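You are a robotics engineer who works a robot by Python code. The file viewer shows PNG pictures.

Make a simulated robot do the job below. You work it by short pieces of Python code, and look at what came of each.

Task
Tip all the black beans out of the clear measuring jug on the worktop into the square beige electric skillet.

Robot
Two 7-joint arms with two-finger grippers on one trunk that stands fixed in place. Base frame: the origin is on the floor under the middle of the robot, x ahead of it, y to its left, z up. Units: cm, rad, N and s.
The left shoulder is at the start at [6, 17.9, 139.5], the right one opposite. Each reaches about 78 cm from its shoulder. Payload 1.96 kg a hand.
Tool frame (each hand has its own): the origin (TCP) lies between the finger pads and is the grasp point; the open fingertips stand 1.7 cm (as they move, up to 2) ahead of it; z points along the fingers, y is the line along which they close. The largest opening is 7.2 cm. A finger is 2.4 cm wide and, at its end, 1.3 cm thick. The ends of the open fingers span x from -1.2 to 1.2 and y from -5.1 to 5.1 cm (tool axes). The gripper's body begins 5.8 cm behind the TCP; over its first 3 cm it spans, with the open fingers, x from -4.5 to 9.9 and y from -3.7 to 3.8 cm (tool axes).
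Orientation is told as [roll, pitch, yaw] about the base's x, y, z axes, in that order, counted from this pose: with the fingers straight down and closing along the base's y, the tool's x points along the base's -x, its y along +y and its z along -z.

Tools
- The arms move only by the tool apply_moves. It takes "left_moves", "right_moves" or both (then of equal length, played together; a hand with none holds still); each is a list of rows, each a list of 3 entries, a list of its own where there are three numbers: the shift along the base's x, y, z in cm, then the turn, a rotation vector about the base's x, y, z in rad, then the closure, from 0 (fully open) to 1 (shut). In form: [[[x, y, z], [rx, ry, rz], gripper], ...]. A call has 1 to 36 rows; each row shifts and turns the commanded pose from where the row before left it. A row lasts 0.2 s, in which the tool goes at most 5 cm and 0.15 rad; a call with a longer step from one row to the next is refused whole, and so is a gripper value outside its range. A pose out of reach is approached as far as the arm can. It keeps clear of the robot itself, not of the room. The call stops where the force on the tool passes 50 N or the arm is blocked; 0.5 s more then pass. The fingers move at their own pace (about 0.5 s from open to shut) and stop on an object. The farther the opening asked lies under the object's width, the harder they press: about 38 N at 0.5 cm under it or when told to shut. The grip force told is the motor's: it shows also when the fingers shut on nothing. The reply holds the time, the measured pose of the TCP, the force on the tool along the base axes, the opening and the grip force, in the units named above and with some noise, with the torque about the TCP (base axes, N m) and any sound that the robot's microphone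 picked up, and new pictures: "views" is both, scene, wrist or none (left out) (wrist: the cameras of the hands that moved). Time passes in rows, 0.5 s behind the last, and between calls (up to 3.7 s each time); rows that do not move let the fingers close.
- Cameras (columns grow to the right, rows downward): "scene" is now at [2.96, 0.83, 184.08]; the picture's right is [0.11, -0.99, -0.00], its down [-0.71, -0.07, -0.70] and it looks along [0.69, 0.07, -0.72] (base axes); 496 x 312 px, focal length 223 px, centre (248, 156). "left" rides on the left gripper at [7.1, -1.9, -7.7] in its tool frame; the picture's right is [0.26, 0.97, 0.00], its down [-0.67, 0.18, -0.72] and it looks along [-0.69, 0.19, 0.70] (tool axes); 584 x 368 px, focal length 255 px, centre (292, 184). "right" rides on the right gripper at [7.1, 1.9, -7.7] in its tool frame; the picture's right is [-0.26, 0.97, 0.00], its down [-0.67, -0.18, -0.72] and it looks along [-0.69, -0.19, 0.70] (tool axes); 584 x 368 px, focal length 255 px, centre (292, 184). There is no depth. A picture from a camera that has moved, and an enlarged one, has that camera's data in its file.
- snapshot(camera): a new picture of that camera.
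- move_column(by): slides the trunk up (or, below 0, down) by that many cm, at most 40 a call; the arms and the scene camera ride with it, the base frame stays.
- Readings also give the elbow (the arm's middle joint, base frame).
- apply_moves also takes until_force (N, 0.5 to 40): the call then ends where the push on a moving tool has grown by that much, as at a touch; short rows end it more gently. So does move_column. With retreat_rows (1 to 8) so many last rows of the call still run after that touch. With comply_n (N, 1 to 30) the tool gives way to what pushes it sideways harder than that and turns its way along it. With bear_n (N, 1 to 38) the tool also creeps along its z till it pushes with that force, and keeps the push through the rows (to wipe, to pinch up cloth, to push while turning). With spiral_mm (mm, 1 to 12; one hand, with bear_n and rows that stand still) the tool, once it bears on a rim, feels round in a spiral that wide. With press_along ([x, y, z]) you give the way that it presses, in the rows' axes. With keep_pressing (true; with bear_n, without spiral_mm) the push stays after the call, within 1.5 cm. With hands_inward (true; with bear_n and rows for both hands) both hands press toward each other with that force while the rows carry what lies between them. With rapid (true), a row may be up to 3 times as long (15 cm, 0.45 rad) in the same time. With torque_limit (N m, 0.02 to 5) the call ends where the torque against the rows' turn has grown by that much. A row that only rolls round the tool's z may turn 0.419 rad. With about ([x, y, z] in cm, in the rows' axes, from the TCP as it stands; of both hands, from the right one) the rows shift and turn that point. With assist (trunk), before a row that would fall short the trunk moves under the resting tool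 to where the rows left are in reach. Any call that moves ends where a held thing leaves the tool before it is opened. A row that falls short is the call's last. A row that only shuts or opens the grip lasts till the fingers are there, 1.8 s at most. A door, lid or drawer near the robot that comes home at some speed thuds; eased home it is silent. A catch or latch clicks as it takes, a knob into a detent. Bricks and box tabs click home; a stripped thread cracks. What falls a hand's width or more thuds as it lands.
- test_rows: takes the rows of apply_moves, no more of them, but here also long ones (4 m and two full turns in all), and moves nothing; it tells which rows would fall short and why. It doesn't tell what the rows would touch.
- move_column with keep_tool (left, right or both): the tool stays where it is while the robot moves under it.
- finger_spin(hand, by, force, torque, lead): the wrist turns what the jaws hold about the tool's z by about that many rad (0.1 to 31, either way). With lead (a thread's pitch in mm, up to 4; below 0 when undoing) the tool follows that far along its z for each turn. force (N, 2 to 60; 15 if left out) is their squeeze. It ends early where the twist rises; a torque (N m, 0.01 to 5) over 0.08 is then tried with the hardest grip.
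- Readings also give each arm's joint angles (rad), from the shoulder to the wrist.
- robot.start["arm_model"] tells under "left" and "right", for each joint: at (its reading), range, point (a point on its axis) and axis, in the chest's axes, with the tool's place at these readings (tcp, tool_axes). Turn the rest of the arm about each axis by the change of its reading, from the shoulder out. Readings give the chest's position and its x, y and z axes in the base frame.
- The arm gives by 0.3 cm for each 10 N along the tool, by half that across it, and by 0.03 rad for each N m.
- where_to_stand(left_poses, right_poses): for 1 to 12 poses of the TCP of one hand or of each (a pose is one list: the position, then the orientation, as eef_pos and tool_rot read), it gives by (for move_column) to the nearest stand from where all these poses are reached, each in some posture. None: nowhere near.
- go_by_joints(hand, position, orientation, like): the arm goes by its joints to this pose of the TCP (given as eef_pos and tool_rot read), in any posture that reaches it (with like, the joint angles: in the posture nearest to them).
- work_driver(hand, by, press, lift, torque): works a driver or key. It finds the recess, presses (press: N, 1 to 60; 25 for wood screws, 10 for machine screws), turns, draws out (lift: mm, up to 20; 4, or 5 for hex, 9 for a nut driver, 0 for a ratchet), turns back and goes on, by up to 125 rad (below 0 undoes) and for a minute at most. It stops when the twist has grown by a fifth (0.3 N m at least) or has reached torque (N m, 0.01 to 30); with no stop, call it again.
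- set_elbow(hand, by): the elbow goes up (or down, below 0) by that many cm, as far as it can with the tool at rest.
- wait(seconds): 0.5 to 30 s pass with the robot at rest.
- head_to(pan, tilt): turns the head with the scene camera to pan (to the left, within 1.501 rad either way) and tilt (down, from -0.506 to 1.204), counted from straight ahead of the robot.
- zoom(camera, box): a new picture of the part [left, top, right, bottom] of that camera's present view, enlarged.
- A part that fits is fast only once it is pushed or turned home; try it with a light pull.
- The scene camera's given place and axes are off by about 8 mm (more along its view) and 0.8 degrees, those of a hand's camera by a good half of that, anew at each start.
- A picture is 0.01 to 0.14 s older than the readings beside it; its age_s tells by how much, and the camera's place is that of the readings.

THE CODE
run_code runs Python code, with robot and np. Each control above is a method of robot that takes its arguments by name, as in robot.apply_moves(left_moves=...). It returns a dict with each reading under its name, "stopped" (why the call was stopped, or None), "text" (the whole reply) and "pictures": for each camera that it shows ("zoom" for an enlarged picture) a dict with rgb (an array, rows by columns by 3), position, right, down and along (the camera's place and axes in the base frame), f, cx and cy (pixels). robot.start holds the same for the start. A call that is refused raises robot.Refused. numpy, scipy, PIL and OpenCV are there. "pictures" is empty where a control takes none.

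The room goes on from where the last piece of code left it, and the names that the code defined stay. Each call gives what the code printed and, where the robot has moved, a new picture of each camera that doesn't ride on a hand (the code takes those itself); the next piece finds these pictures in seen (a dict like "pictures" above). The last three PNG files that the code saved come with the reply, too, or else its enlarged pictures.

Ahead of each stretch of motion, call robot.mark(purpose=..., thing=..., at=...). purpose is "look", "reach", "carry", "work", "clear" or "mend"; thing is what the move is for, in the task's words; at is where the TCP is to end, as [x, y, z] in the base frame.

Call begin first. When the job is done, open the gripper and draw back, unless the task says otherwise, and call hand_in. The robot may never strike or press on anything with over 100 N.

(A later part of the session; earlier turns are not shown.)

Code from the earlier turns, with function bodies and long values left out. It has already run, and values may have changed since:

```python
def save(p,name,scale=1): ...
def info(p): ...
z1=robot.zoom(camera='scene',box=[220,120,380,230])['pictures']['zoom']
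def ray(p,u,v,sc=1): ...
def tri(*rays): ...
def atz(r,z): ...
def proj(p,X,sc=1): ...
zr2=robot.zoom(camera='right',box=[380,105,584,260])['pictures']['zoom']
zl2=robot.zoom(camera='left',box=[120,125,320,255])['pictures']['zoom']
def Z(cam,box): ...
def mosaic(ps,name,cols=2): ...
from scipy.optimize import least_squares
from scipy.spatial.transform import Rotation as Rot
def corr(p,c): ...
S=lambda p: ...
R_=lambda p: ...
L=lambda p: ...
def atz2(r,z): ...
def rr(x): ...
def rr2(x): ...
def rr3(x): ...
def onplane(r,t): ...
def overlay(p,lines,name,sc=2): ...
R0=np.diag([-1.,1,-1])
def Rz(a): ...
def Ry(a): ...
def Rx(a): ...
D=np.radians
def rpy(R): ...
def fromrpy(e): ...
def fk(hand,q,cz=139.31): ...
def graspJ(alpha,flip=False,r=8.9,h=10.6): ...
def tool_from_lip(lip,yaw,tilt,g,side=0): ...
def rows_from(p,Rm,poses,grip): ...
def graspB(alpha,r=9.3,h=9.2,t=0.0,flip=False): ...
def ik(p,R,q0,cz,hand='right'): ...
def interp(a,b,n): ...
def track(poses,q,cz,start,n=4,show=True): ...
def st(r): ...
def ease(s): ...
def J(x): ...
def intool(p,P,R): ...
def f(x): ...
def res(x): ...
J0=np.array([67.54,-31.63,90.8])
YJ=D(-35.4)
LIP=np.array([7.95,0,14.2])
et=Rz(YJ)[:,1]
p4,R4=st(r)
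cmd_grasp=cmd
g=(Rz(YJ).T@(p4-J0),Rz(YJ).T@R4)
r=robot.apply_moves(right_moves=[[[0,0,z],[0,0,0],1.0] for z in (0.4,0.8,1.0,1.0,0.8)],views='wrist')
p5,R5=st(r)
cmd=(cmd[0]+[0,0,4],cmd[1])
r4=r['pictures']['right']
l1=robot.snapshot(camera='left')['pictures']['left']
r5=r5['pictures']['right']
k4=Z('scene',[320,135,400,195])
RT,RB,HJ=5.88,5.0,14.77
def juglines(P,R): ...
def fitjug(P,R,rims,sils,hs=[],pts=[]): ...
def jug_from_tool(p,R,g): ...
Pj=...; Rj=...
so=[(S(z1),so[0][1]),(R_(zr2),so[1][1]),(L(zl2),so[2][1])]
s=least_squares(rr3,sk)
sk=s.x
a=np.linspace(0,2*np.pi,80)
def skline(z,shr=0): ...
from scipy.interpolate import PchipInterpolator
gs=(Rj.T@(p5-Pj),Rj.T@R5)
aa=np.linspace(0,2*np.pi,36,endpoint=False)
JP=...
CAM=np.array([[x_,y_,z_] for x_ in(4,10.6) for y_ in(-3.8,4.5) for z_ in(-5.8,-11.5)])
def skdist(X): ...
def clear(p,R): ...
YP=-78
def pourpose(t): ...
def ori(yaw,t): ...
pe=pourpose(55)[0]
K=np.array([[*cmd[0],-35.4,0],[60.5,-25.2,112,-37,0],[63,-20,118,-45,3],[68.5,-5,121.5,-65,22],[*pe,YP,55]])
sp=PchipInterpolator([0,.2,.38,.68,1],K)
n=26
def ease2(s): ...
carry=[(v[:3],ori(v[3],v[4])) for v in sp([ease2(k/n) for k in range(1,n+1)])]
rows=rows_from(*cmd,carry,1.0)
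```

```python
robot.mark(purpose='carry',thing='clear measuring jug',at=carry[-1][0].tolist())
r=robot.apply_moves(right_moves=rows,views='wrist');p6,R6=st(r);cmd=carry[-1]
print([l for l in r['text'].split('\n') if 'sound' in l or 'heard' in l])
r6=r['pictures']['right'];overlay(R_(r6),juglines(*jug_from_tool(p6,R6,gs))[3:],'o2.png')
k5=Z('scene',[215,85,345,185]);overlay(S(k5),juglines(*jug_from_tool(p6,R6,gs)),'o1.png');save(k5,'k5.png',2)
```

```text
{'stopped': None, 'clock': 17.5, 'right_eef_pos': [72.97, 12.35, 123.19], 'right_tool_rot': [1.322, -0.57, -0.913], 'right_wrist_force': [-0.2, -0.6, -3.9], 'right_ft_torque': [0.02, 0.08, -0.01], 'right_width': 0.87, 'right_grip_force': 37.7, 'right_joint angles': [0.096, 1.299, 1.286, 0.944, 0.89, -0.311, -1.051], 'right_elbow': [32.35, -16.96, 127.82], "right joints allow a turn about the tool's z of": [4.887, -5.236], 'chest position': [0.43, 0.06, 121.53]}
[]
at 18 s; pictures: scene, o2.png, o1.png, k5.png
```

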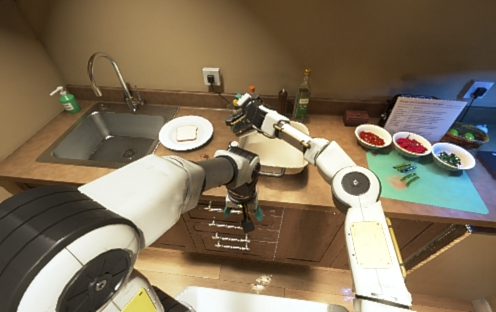

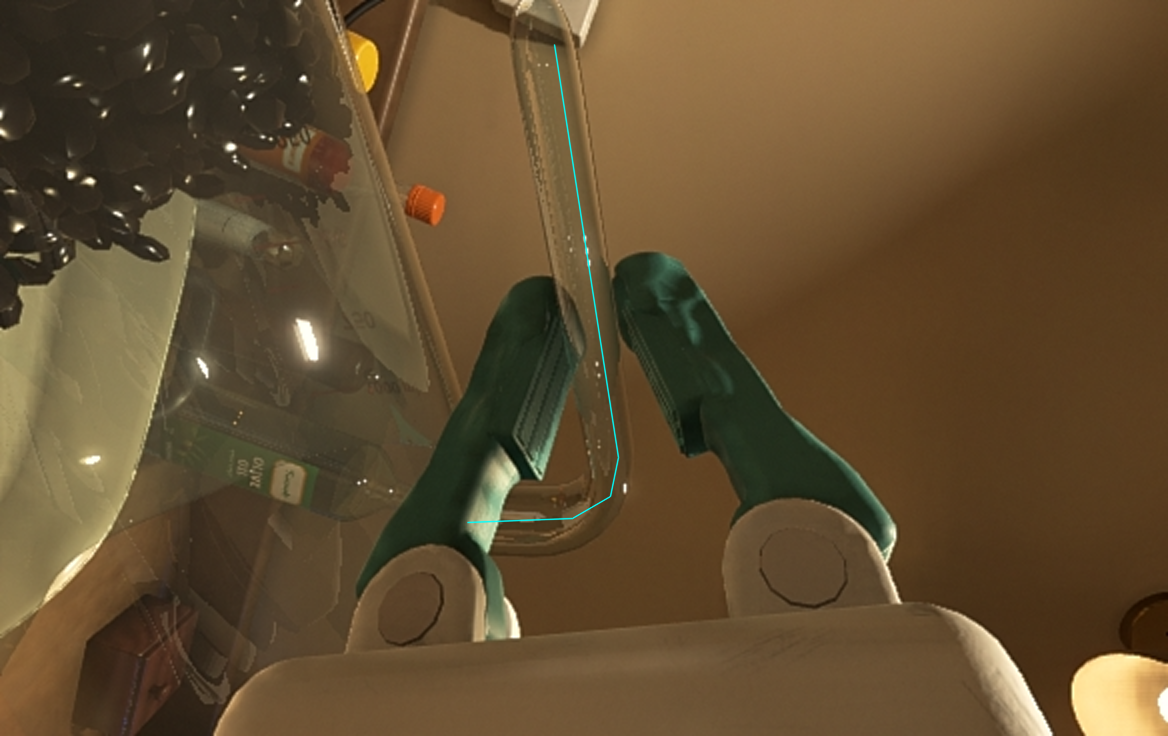

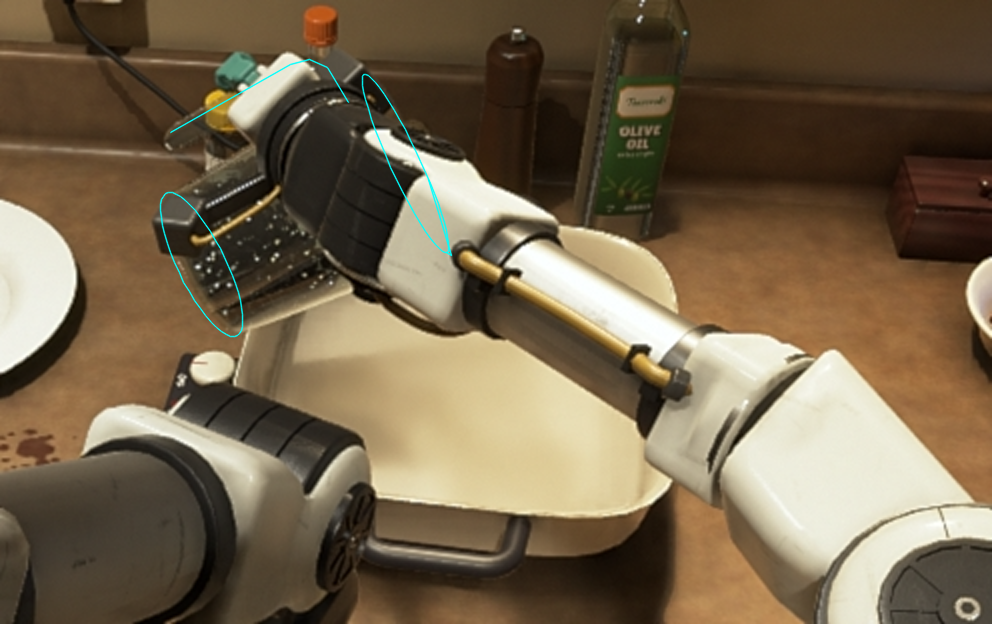

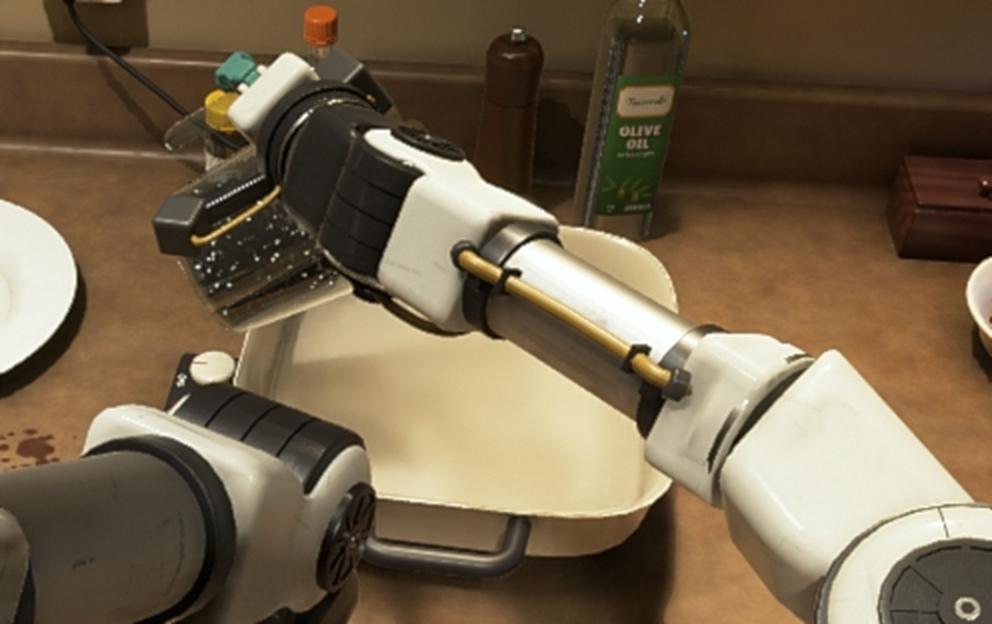

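```python
ts=[56,58,60.5,63,65.5,68,70.5,73,75.5,78,80]+list(np.arange(81.5,104.1,1.5))
poses=[pourpose(t) for t in ts];rows=rows_from(*cmd,poses,1.0)
t=robot.test_rows(right_moves=rows)['text'];print(t,len(rows))
def snd(r):print([l for l in r['text'].split('\n') if not l.startswith(('left','right','chest','head','trunk','clock'))])
if 'every row' in t:
    robot.mark(purpose='work',thing='black beans',at=poses[-1][0].tolist())
    r=robot.apply_moves(right_moves=rows,views='wrist');p7,R7=st(r);cmd=poses[-1];snd(r)
    r7=r['pictures']['right'];save(r7,'r1.png',2)
    k5=Z('scene',[215,85,345,185]);overlay(S(k5),juglines(*jug_from_tool(p7,R7,g)),'o1.png')
    save(Z('left',[60,150,340,330]),'l1.png',2)
```

```text
every row is in reach 27
{'stopped': None, 'clock': 24.3, 'right_eef_pos': [74.83, 3.31, 119.98], 'right_tool_rot': [1.666, 0.229, -0.971], 'right_wrist_force': [-0.7, 0.2, -2.8], 'right_ft_torque': [-0.16, 0.0, -0.04], 'right_width': 0.87, 'right_grip_force': 38.2, 'right_joint angles': [0.316, 1.855, 1.937, 1.04, 0.377, -0.082, -0.592], 'right_elbow': [32.12, -22.73, 114.98], "right joints allow a turn about the tool's z of": [4.712, -6.283], 'chest position': [0.42, 0.02, 121.53]}
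[]
at 26 s; pictures: scene, r1.png, o1.png, l1.png
```

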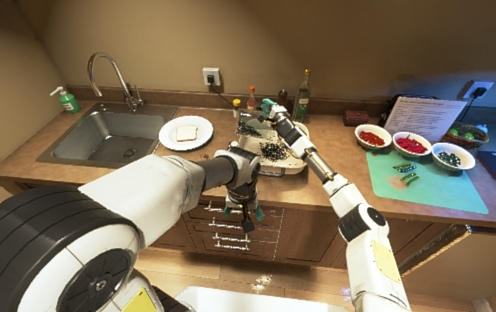

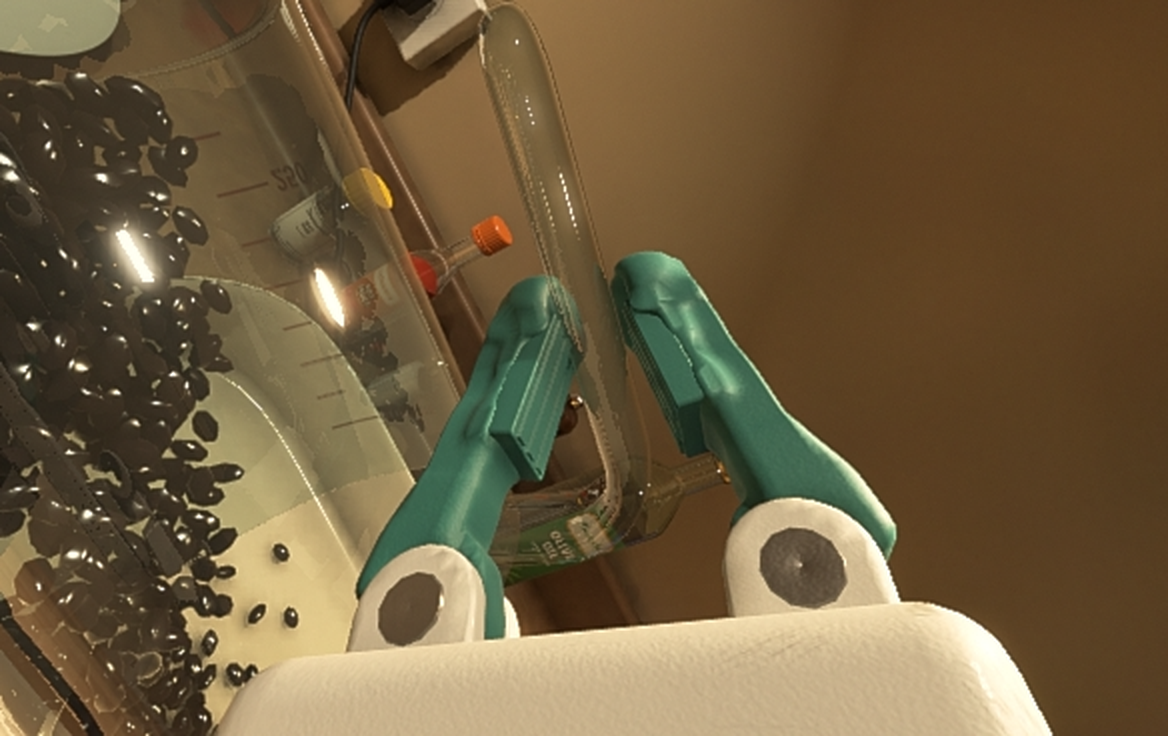

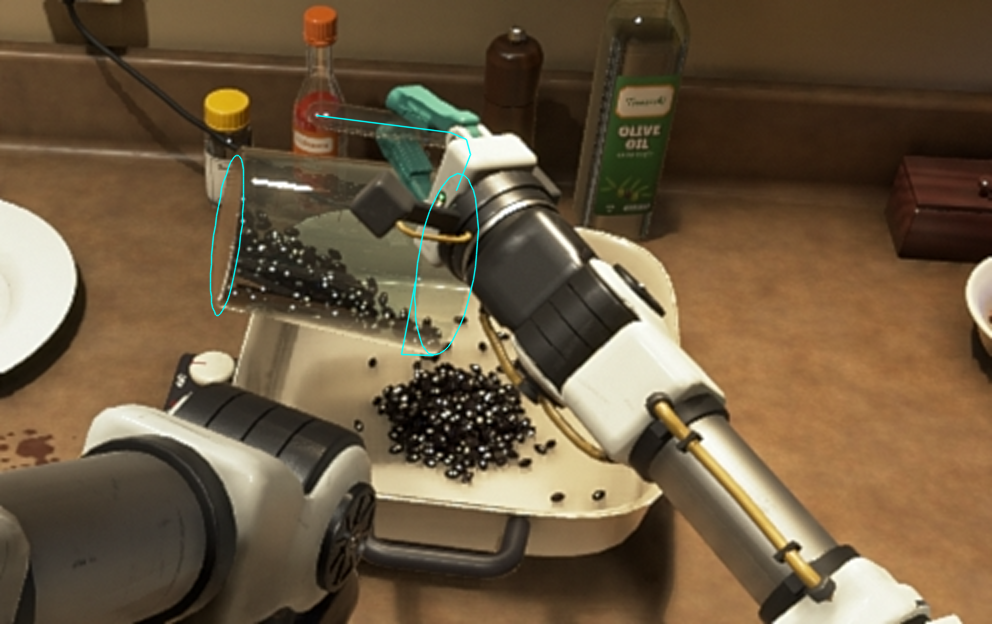

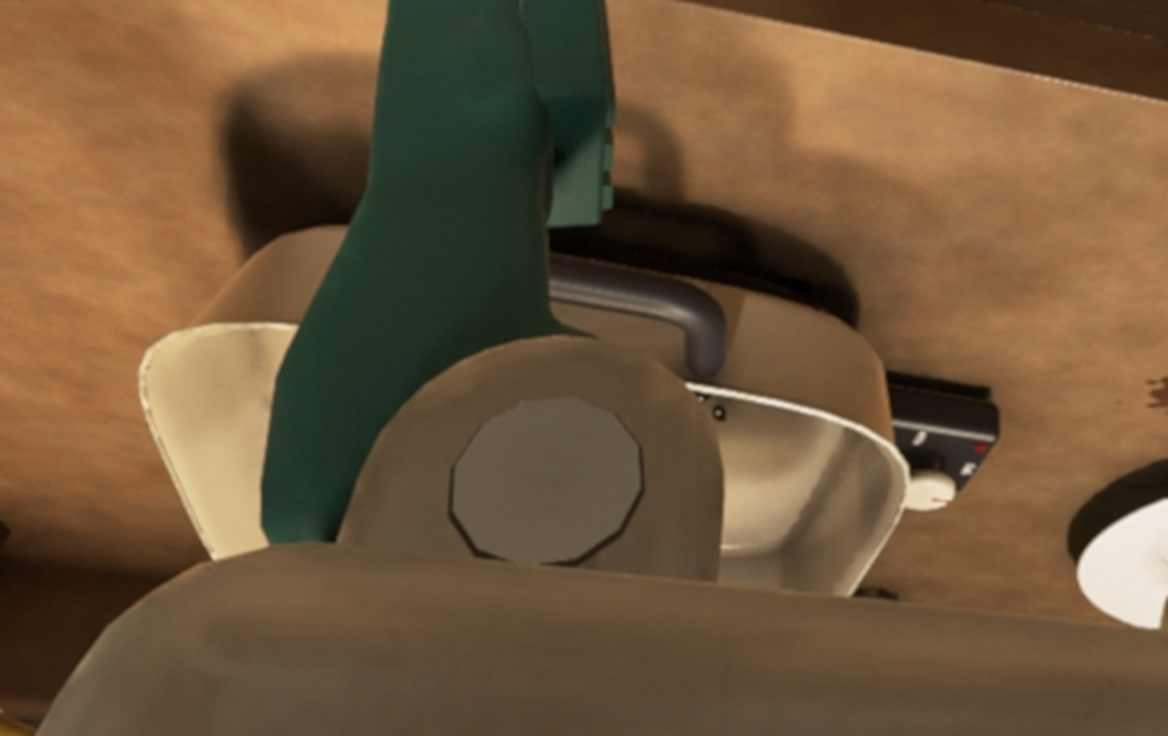

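```python
ts=list(np.arange(105.2,124,1.25))+[125.5,127.5,129.5,131.5,133.5,135,136]
poses=[pourpose(t) for t in ts];rows=rows_from(*cmd,poses,1.0)
t=robot.test_rows(right_moves=rows)['text'];print(t,len(rows))
if 'every row' in t:
    robot.mark(purpose='work',thing='black beans',at=poses[-1][0].tolist())
    r=robot.apply_moves(right_moves=rows,views='wrist');p8,R8=st(r);cmd=poses[-1];snd(r)
    k5=Z('scene',[215,85,345,185]);save(k5,'o1.png',2)
    save(Z('scene',[235,100,305,165]),'o2.png',2)
    r8=robot.snapshot(camera='right')['pictures']['right'];save(r8,'r1.png',2)
```

```text
every row is in reach 23
{'stopped': None, 'clock': 32.1, 'right_eef_pos': [76.77, -5.73, 117.49], 'right_tool_rot': [1.938, 0.734, -0.841], 'right_wrist_force': [-0.6, -0.8, -0.9], 'right_ft_torque': [-0.12, -0.02, 0.01], 'right_width': 0.87, 'right_grip_force': 38.5, 'right_joint angles': [0.36, 2.012, 2.098, 0.927, 0.529, 0.178, -0.415], 'right_elbow': [30.61, -23.92, 111.53], "right joints allow a turn about the tool's z of": [3.84, -1.92], 'chest position': [0.37, -0.07, 121.43]}
[]
at 32 s; pictures: scene, o1.png, o2.png, r1.png
```

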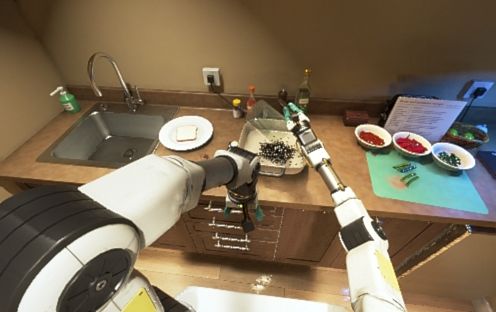

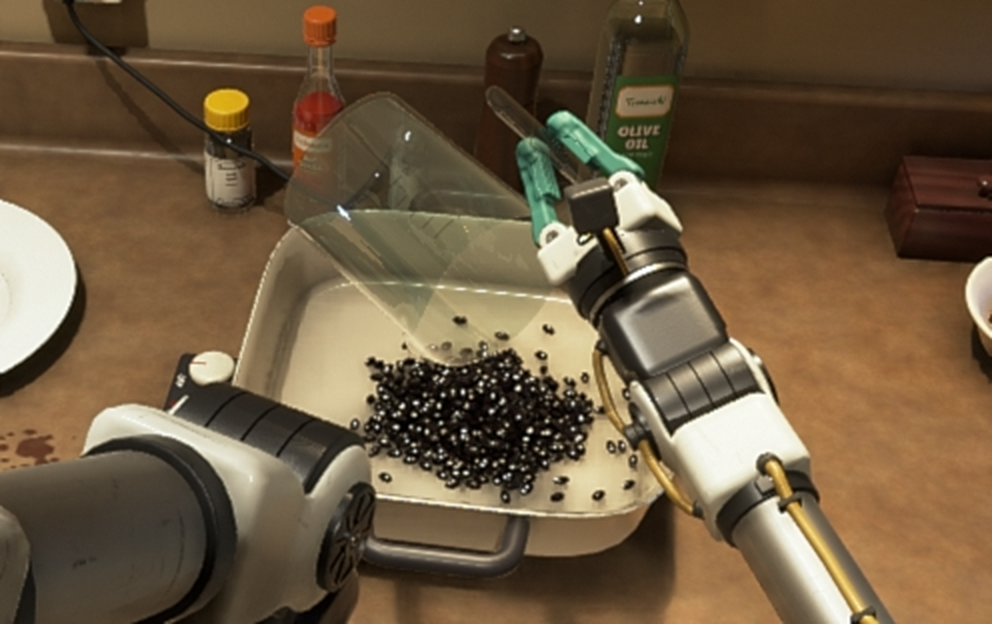

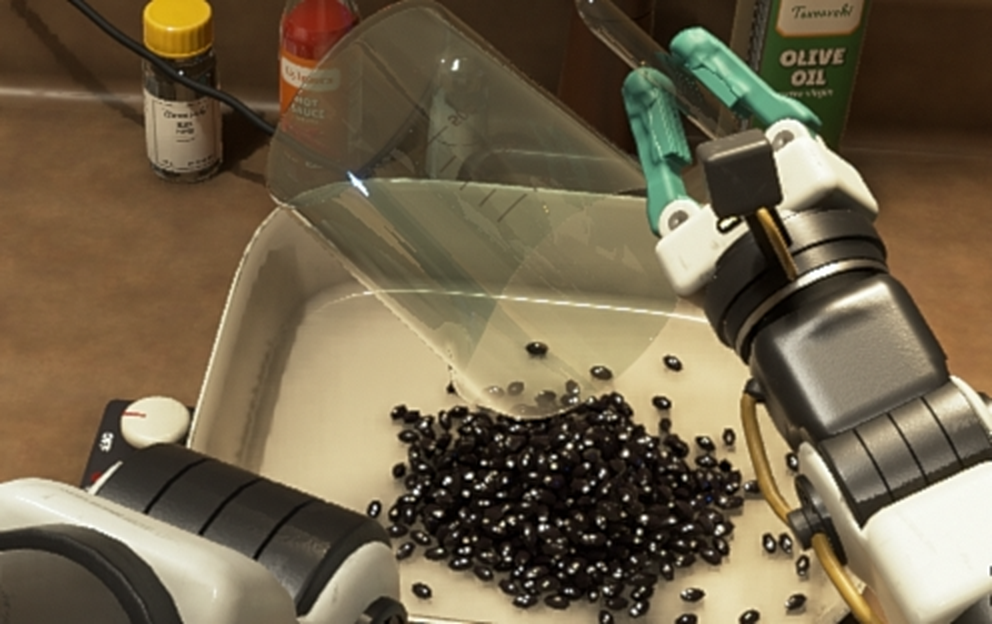

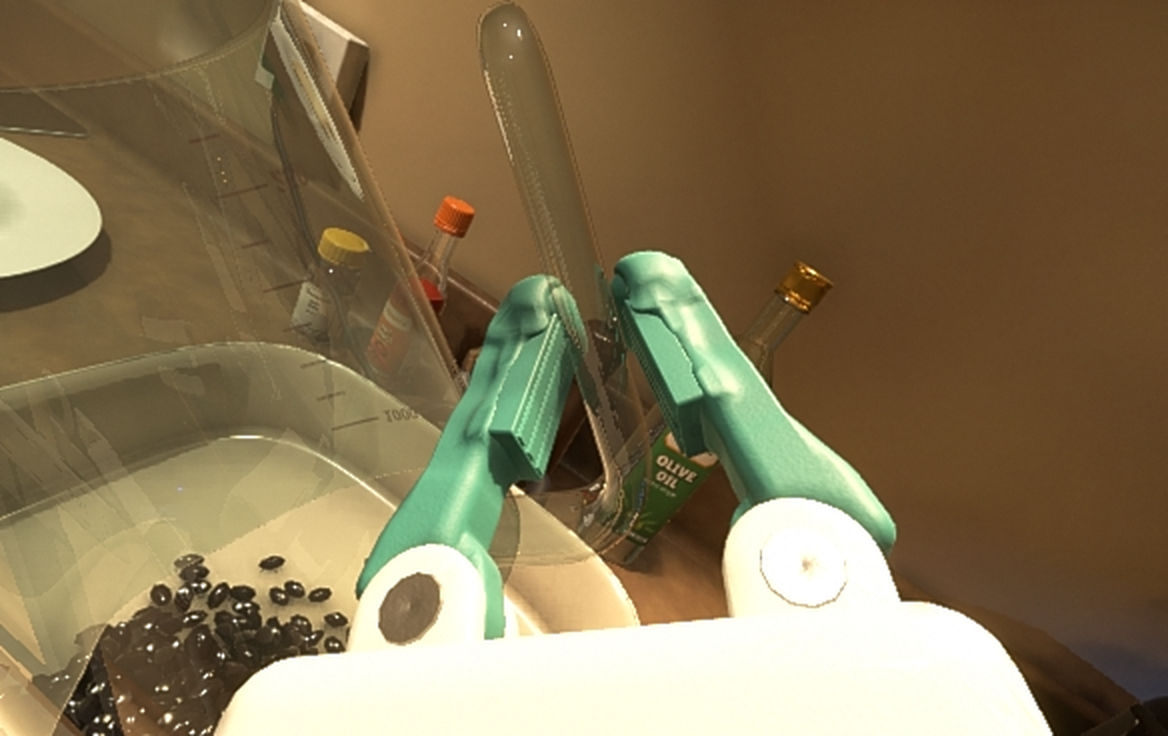

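```python
k6=Z('scene',[258,130,292,152]);save(k6,'o1.png',2)
k7=Z('right',[0,260,180,368]);save(k7,'o2.png',2)
pgc=cmd_grasp[0]
K=np.array([[*cmd[0],YP,136],[74,-5.5,123,-74,100],[69,-11,123,-61,55],[63,-22,117,-44,14],[60.5,-25.6,109,-36.5,1],[*(pgc+[0,0,1.6]),-35.4,0]])
sp=PchipInterpolator([0,.22,.45,.68,.85,1],K);n=32
back=[(v[:3],ori(v[3],v[4])) for v in sp([ease2(k/n) for k in range(1,n+1)])]
print([float(clear(*P)[0]) for P in back]);print([float(clear(*P)[1]) for P in back])
print([round(float((lambda P,R:(P+JP@R.T)[:,2].min())(*jug_from_tool(*Q,g))),1) for Q in back])
rows=rows_from(*cmd,back,1.0);print(max(np.linalg.norm(x[0]) for x in rows),max(np.linalg.norm(x[1]) for x in rows))
print(robot.test_rows(right_moves=rows)['text'])
```

```text
[8.5, 9.2, 9.4, 9.6, 9.8, 9.3, 8.7, 7.5, 6.5, 6.0, 5.7, 5.4, 6.3, 5.8, 5.3, 4.5, 4.2, 4.9, 5.8, 6.5, 7.0, 7.4, 8.0, 8.7, 9.2, 9.5, 9.6, 9.8, 9.8, 9.9, 9.9, 9.9]
[14.4, 15.0, 15.6, 16.3, 16.9, 17.5, 18.0, 18.3, 18.3, 18.4, 17.5, 16.7, 15.9, 15.3, 15.0, 14.8, 15.0, 15.7, 16.8, 18.1, 19.0, 19.4, 19.9, 20.1, 19.9, 19.7, 19.6, 19.5, 19.4, 19.4, 19.4, 19.4]
[102.3, 102.6, 102.9, 103.3, 103.7, 104.1, 104.5, 104.8, 105.1, 105.5, 106.2, 106.6, 106.0, 105.8, 105.8, 105.7, 105.5, 105.3, 105.0, 104.7, 104.3, 103.6, 102.7, 101.5, 100.3, 99.0, 97.7, 96.4, 95.3, 94.3, 93.3, 92.5]
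2.7082423131053637 0.1482133587294935
every row is in reach
at 32 s; pictures: scene, o1.png, o2.png
```

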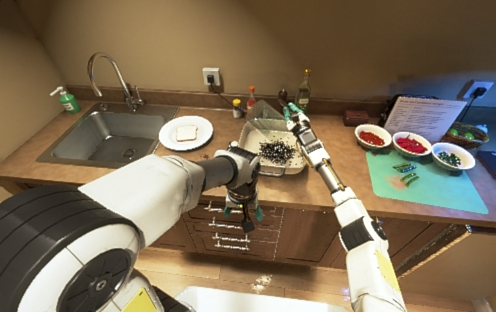

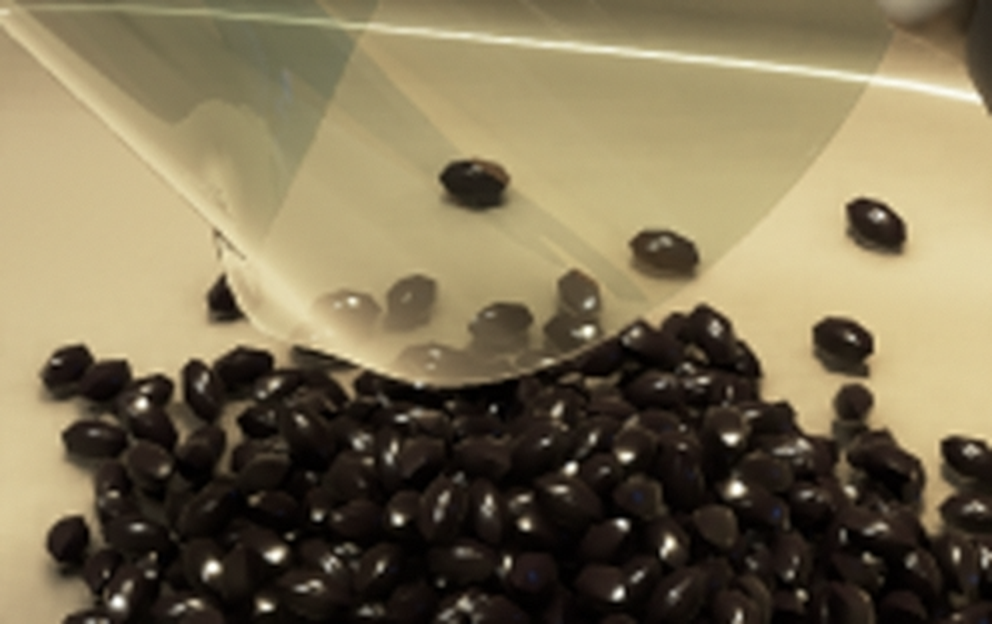

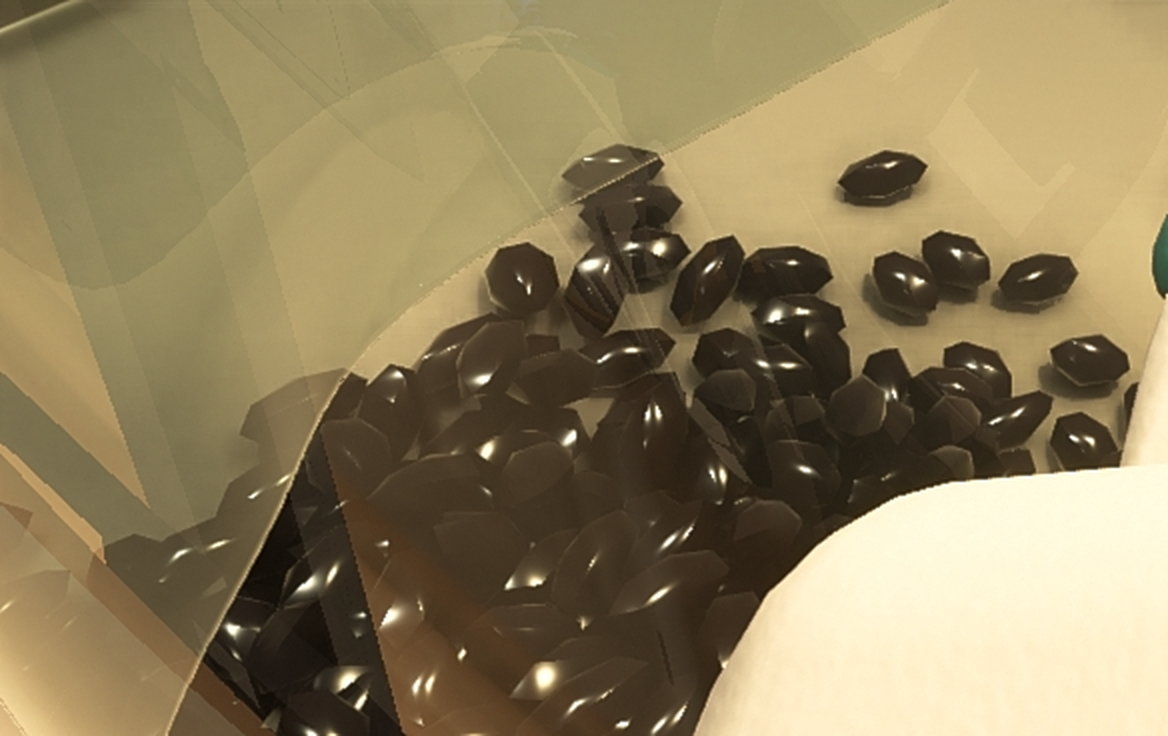

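```python
K[-1,2]=pgc[2]+2.8;K[-2,2]=109.5
sp=PchipInterpolator([0,.22,.45,.68,.85,1],K);n=34
back=[(v[:3],ori(v[3],v[4])) for v in sp([ease2(k/n) for k in range(1,n+1)])]
rows=rows_from(*cmd,back,1.0)
t=robot.test_rows(right_moves=rows)['text'];print(t)
if 'every row' in t:
    robot.mark(purpose='carry',thing='clear measuring jug',at=pgc.tolist())
    r=robot.apply_moves(right_moves=rows,views='wrist');p9,R9=st(r);cmd=back[-1];snd(r)
    r9=r['pictures']['right'];overlay(R_(r9),juglines(*jug_from_tool(p9,R9,g))[3:],'o2.png')
    k8=Z('scene',[320,135,400,195]);overlay(S(k8),juglines(*jug_from_tool(p9,R9,g)),'o1.png');save(k8,'k5.png',2)
```

```text
every row is in reach
{'stopped': None, 'clock': 40.1, 'right_eef_pos': [59.8, -26.06, 102.95], 'right_tool_rot': [0.015, -1.189, 0.936], 'right_wrist_force': [-0.7, 0.2, -0.9], 'right_ft_torque': [0.11, 0.09, 0.0], 'right_width': 0.87, 'right_grip_force': 38.0, 'right_joint angles': [1.178, 1.611, 1.267, 1.337, -0.206, 0.745, -1.609], 'right_elbow': [19.18, -41.58, 119.27], "right joints allow a turn about the tool's z of": [5.236, -1.745], 'chest position': [0.1, -0.05, 121.39]}
[]
at 40 s; pictures: scene, o2.png, o1.png, k5.png
```

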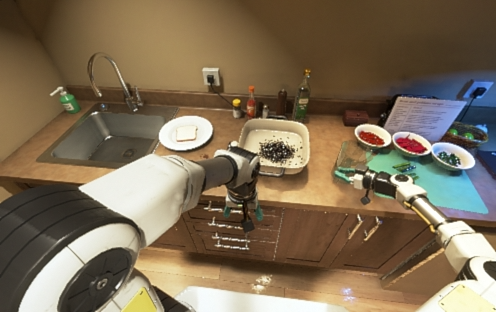

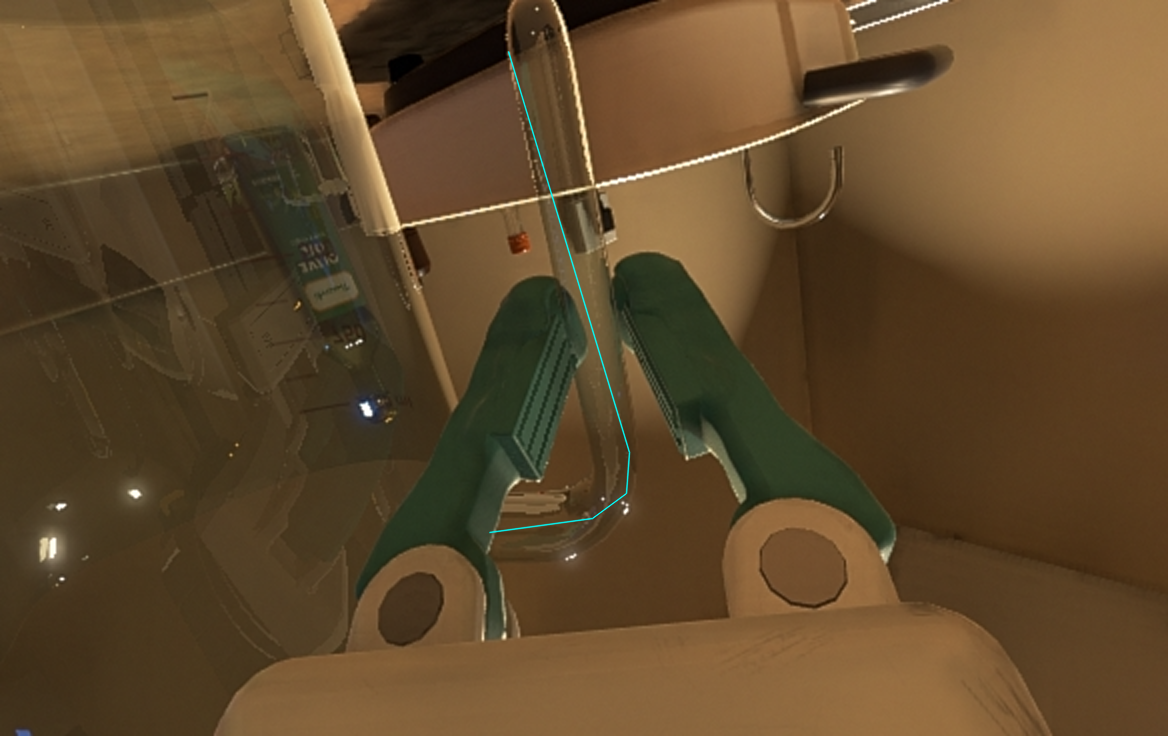

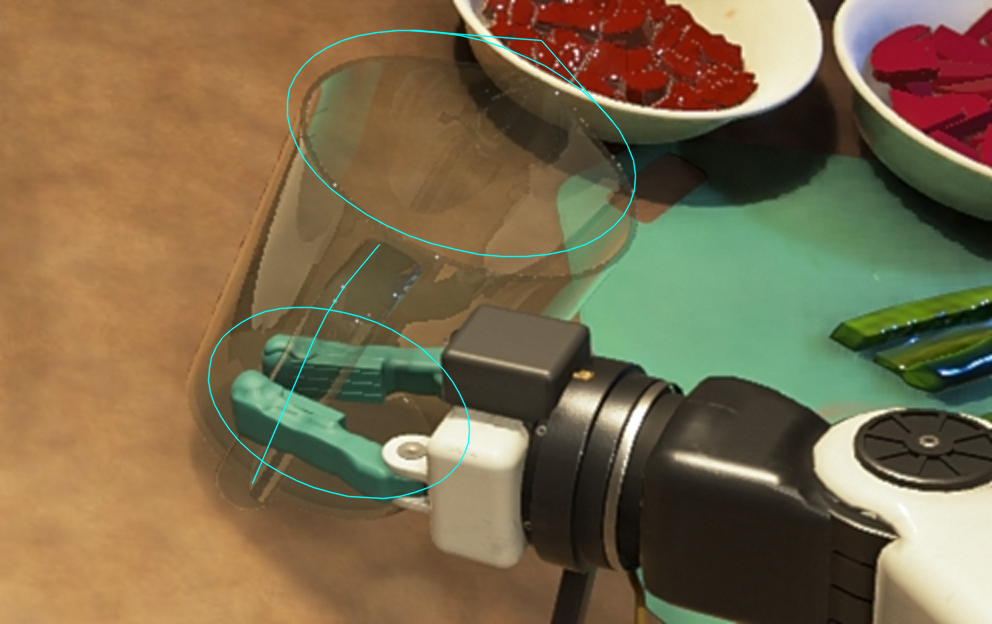

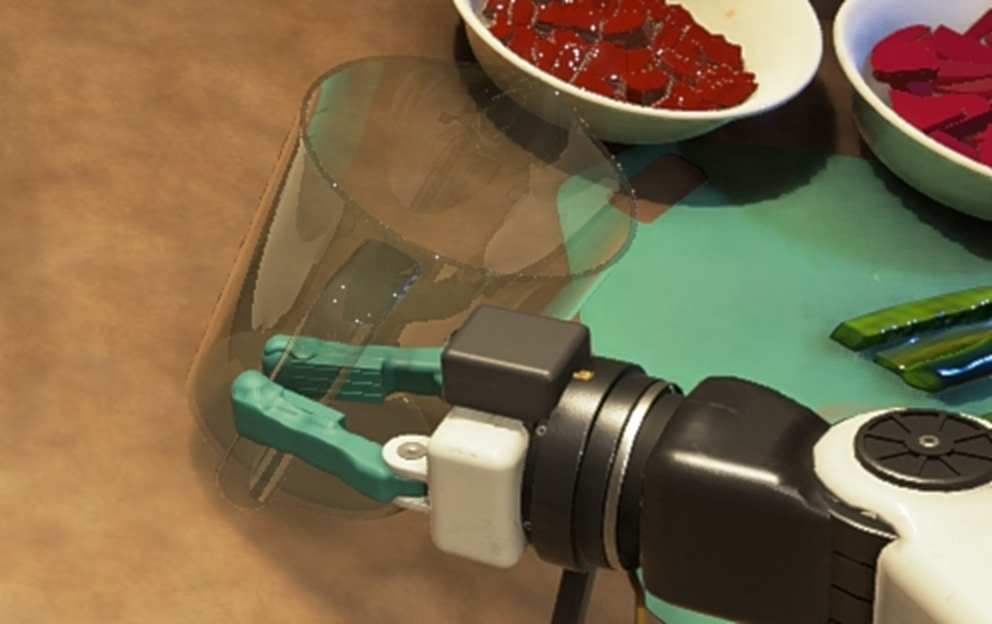

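```python
Pj,Rj=fitjug(*jug_from_tool(p9,R9,g),[(S(k8),[(299,125),(320,75),(370,57),(335,185),(437,257),(540,278),(610,262),(636,215)])],[(S(k8),[(195,370),(250,235),(560,318),(600,277)]),(R_(r9),[(328,10),(395,210),(455,395)])])
g2=(Rj.T@(p9-Pj),Rj.T@R9)
ax=np.cross(Rj[:,2],[0,0,1]);print('level by',np.round(np.degrees(ax),1),'tcp height over base',g2[0])
zt=J0[2]+g2[0][2];dz=zt-p9[2];print(dz)
rows=[[[0,0,(dz+0.6)/3],(ax/3).tolist(),1.0]]*3+[[[0,0,-0.22],[0,0,0],1.0]]*5
t=robot.test_rows(right_moves=rows)['text'];print(t)
if 'every row' in t and np.linalg.norm(ax)<0.2 and -3.5<dz<-2:
    r=robot.apply_moves(right_moves=rows,until_force=3,views='wrist');p10,R10=st(r);snd(r)
    save(r['pictures']['right'],'o2.png',2)
    k8=Z('scene',[320,135,400,195]);overlay(S(k8),juglines(J0,Rz(YJ)),'o1.png')
    save(Z('left',[0,125,130,265]),'l1.png',2)
```

```text
shift [-0.25  0.01 -0.06] turn deg [ 3.2  5.3 -1.5] 3.2
level by [-5.7 -2.6  0. ] tcp height over base [-9.29564371 -0.14750941  9.42378744]
-2.7262125620863173
every row is in reach
{'stopped': "stopped in row 7 (right hand): the force on the tool changed by as much as was asked; the commanded pose now lies on the row's line, as far along as the tool got", 'clock': 42.3, 'right_eef_pos': [59.75, -26.08, 100.25], 'right_tool_rot': [-0.209, -1.133, 1.142], 'right_wrist_force': [0.4, -0.5, -1.8], 'right_ft_torque': [0.01, 0.12, 0.0], 'right_width': 0.82, 'right_grip_force': 37.9, 'right_joint angles': [1.175, 1.635, 1.237, 1.347, -0.258, 0.679, -1.686], 'right_elbow': [19.27, -41.38, 118.48], "right joints allow a turn about the tool's z of": [5.411, -1.571], 'chest position': [0.1, -0.05, 121.38]}
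["stopped in row 7 (right hand): the force on the tool changed by as much as was asked; the commanded pose now lies on the row's line, as far along as the tool got"]
at 42 s; pictures: scene, o2.png, o1.png, l1.png
```

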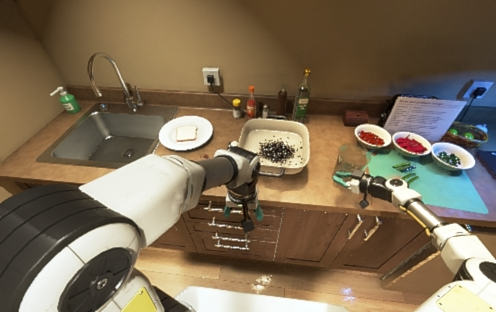

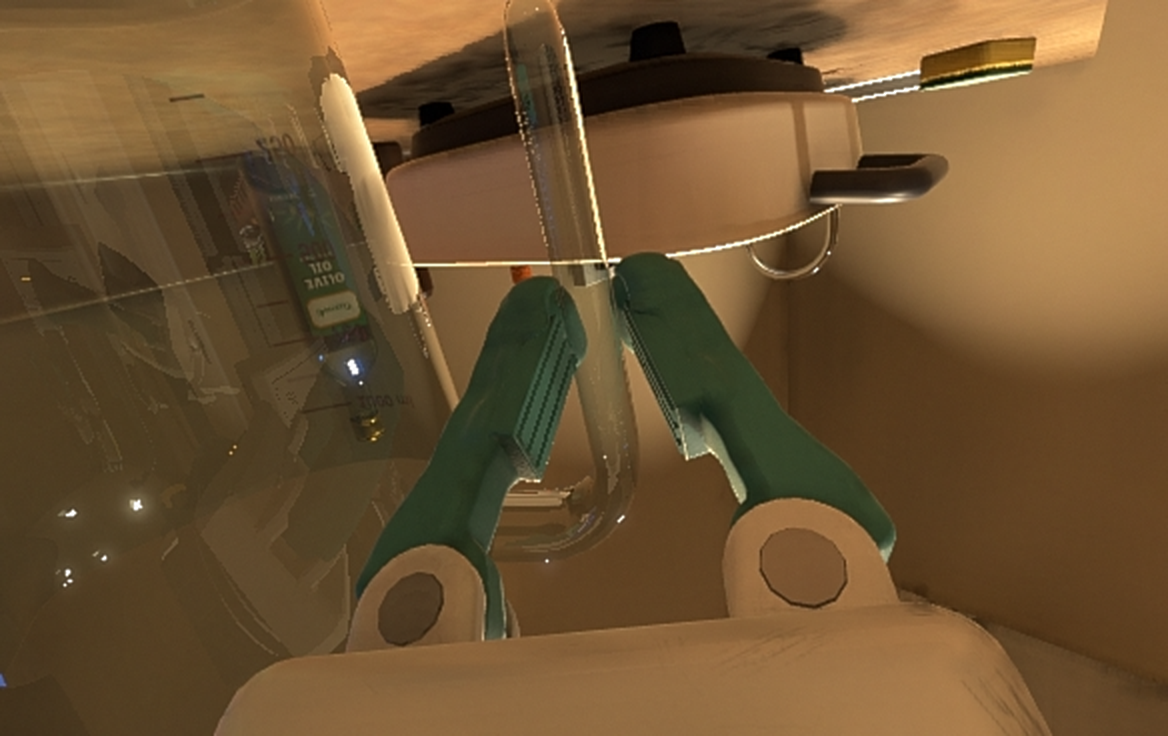

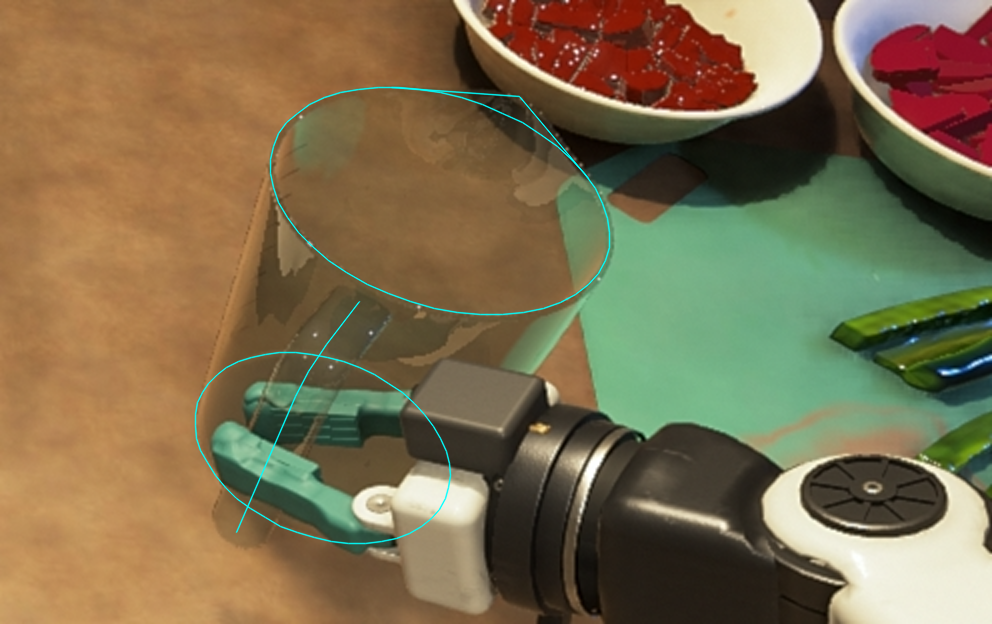

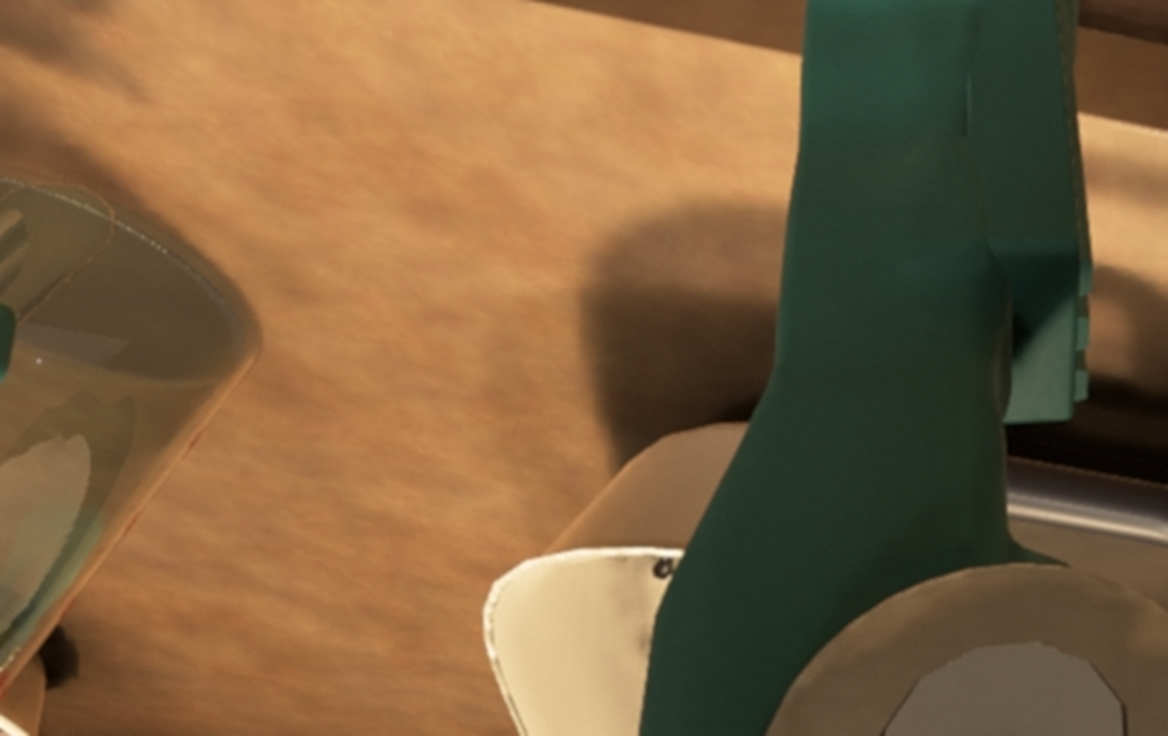

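```python
bk=-et*np.cos(D(22))+np.array([0,0,np.sin(D(22))]);Z3=[0,0,0]
rows=[[[0,0,-0.08],Z3,0.82],[Z3,Z3,0.66],[Z3,Z3,0.66]]+[[(bk*s_).tolist(),Z3,0.66] for s_ in(0.5,1.2,1.8,2.2,2.2)]
rvb=Rot.from_matrix(Rz(D(40))@Ry(-D(48))@R0@R10.T).as_rotvec()
for w_,gr in zip((.24,.24,.22,.17,.09,.04),(0.66,0.4,0.15,0,0,0)):
    rows.append([(np.array([-7,-3.5,6.5])*w_).tolist(),(rvb*w_).tolist(),gr])
end=p10+np.sum([x[0] for x in rows],0)
t=robot.test_rows(right_moves=rows)['text'];print(t,end)
if 'every row' in t:
    robot.mark(purpose='clear',thing='clear measuring jug',at=end.tolist())
    r=robot.apply_moves(right_moves=rows,views='wrist');st(r);snd(r)
    save(r['pictures']['right'],'o2.png',2)
    save(Z('scene',[205,85,385,215]),'o1.png',2.4)
    k8=Z('scene',[305,130,400,205]);overlay(S(k8),juglines(J0,Rz(YJ))[:1],'o3.png')
```

```text
every row is in reach [ 48.50690881 -35.55060932 109.62939209]
{'stopped': None, 'clock': 46.1, 'right_eef_pos': [48.45, -35.49, 109.69], 'right_tool_rot': [-0.008, -0.833, 0.701], 'right_wrist_force': [-0.1, -0.3, -0.4], 'right_ft_torque': [-0.05, -0.04, 0.0], 'right_width': 7.22, 'right_grip_force': 0.2, 'right_joint angles': [1.604, 1.037, 1.218, 1.826, -0.201, 0.632, -1.286], 'right_elbow': [8.57, -41.83, 134.11], "right joints allow a turn about the tool's z of": [5.061, -2.269], 'chest position': [0.23, -0.22, 121.44]}
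[]
at 46 s; pictures: scene, o2.png, o1.png, o3.png
```

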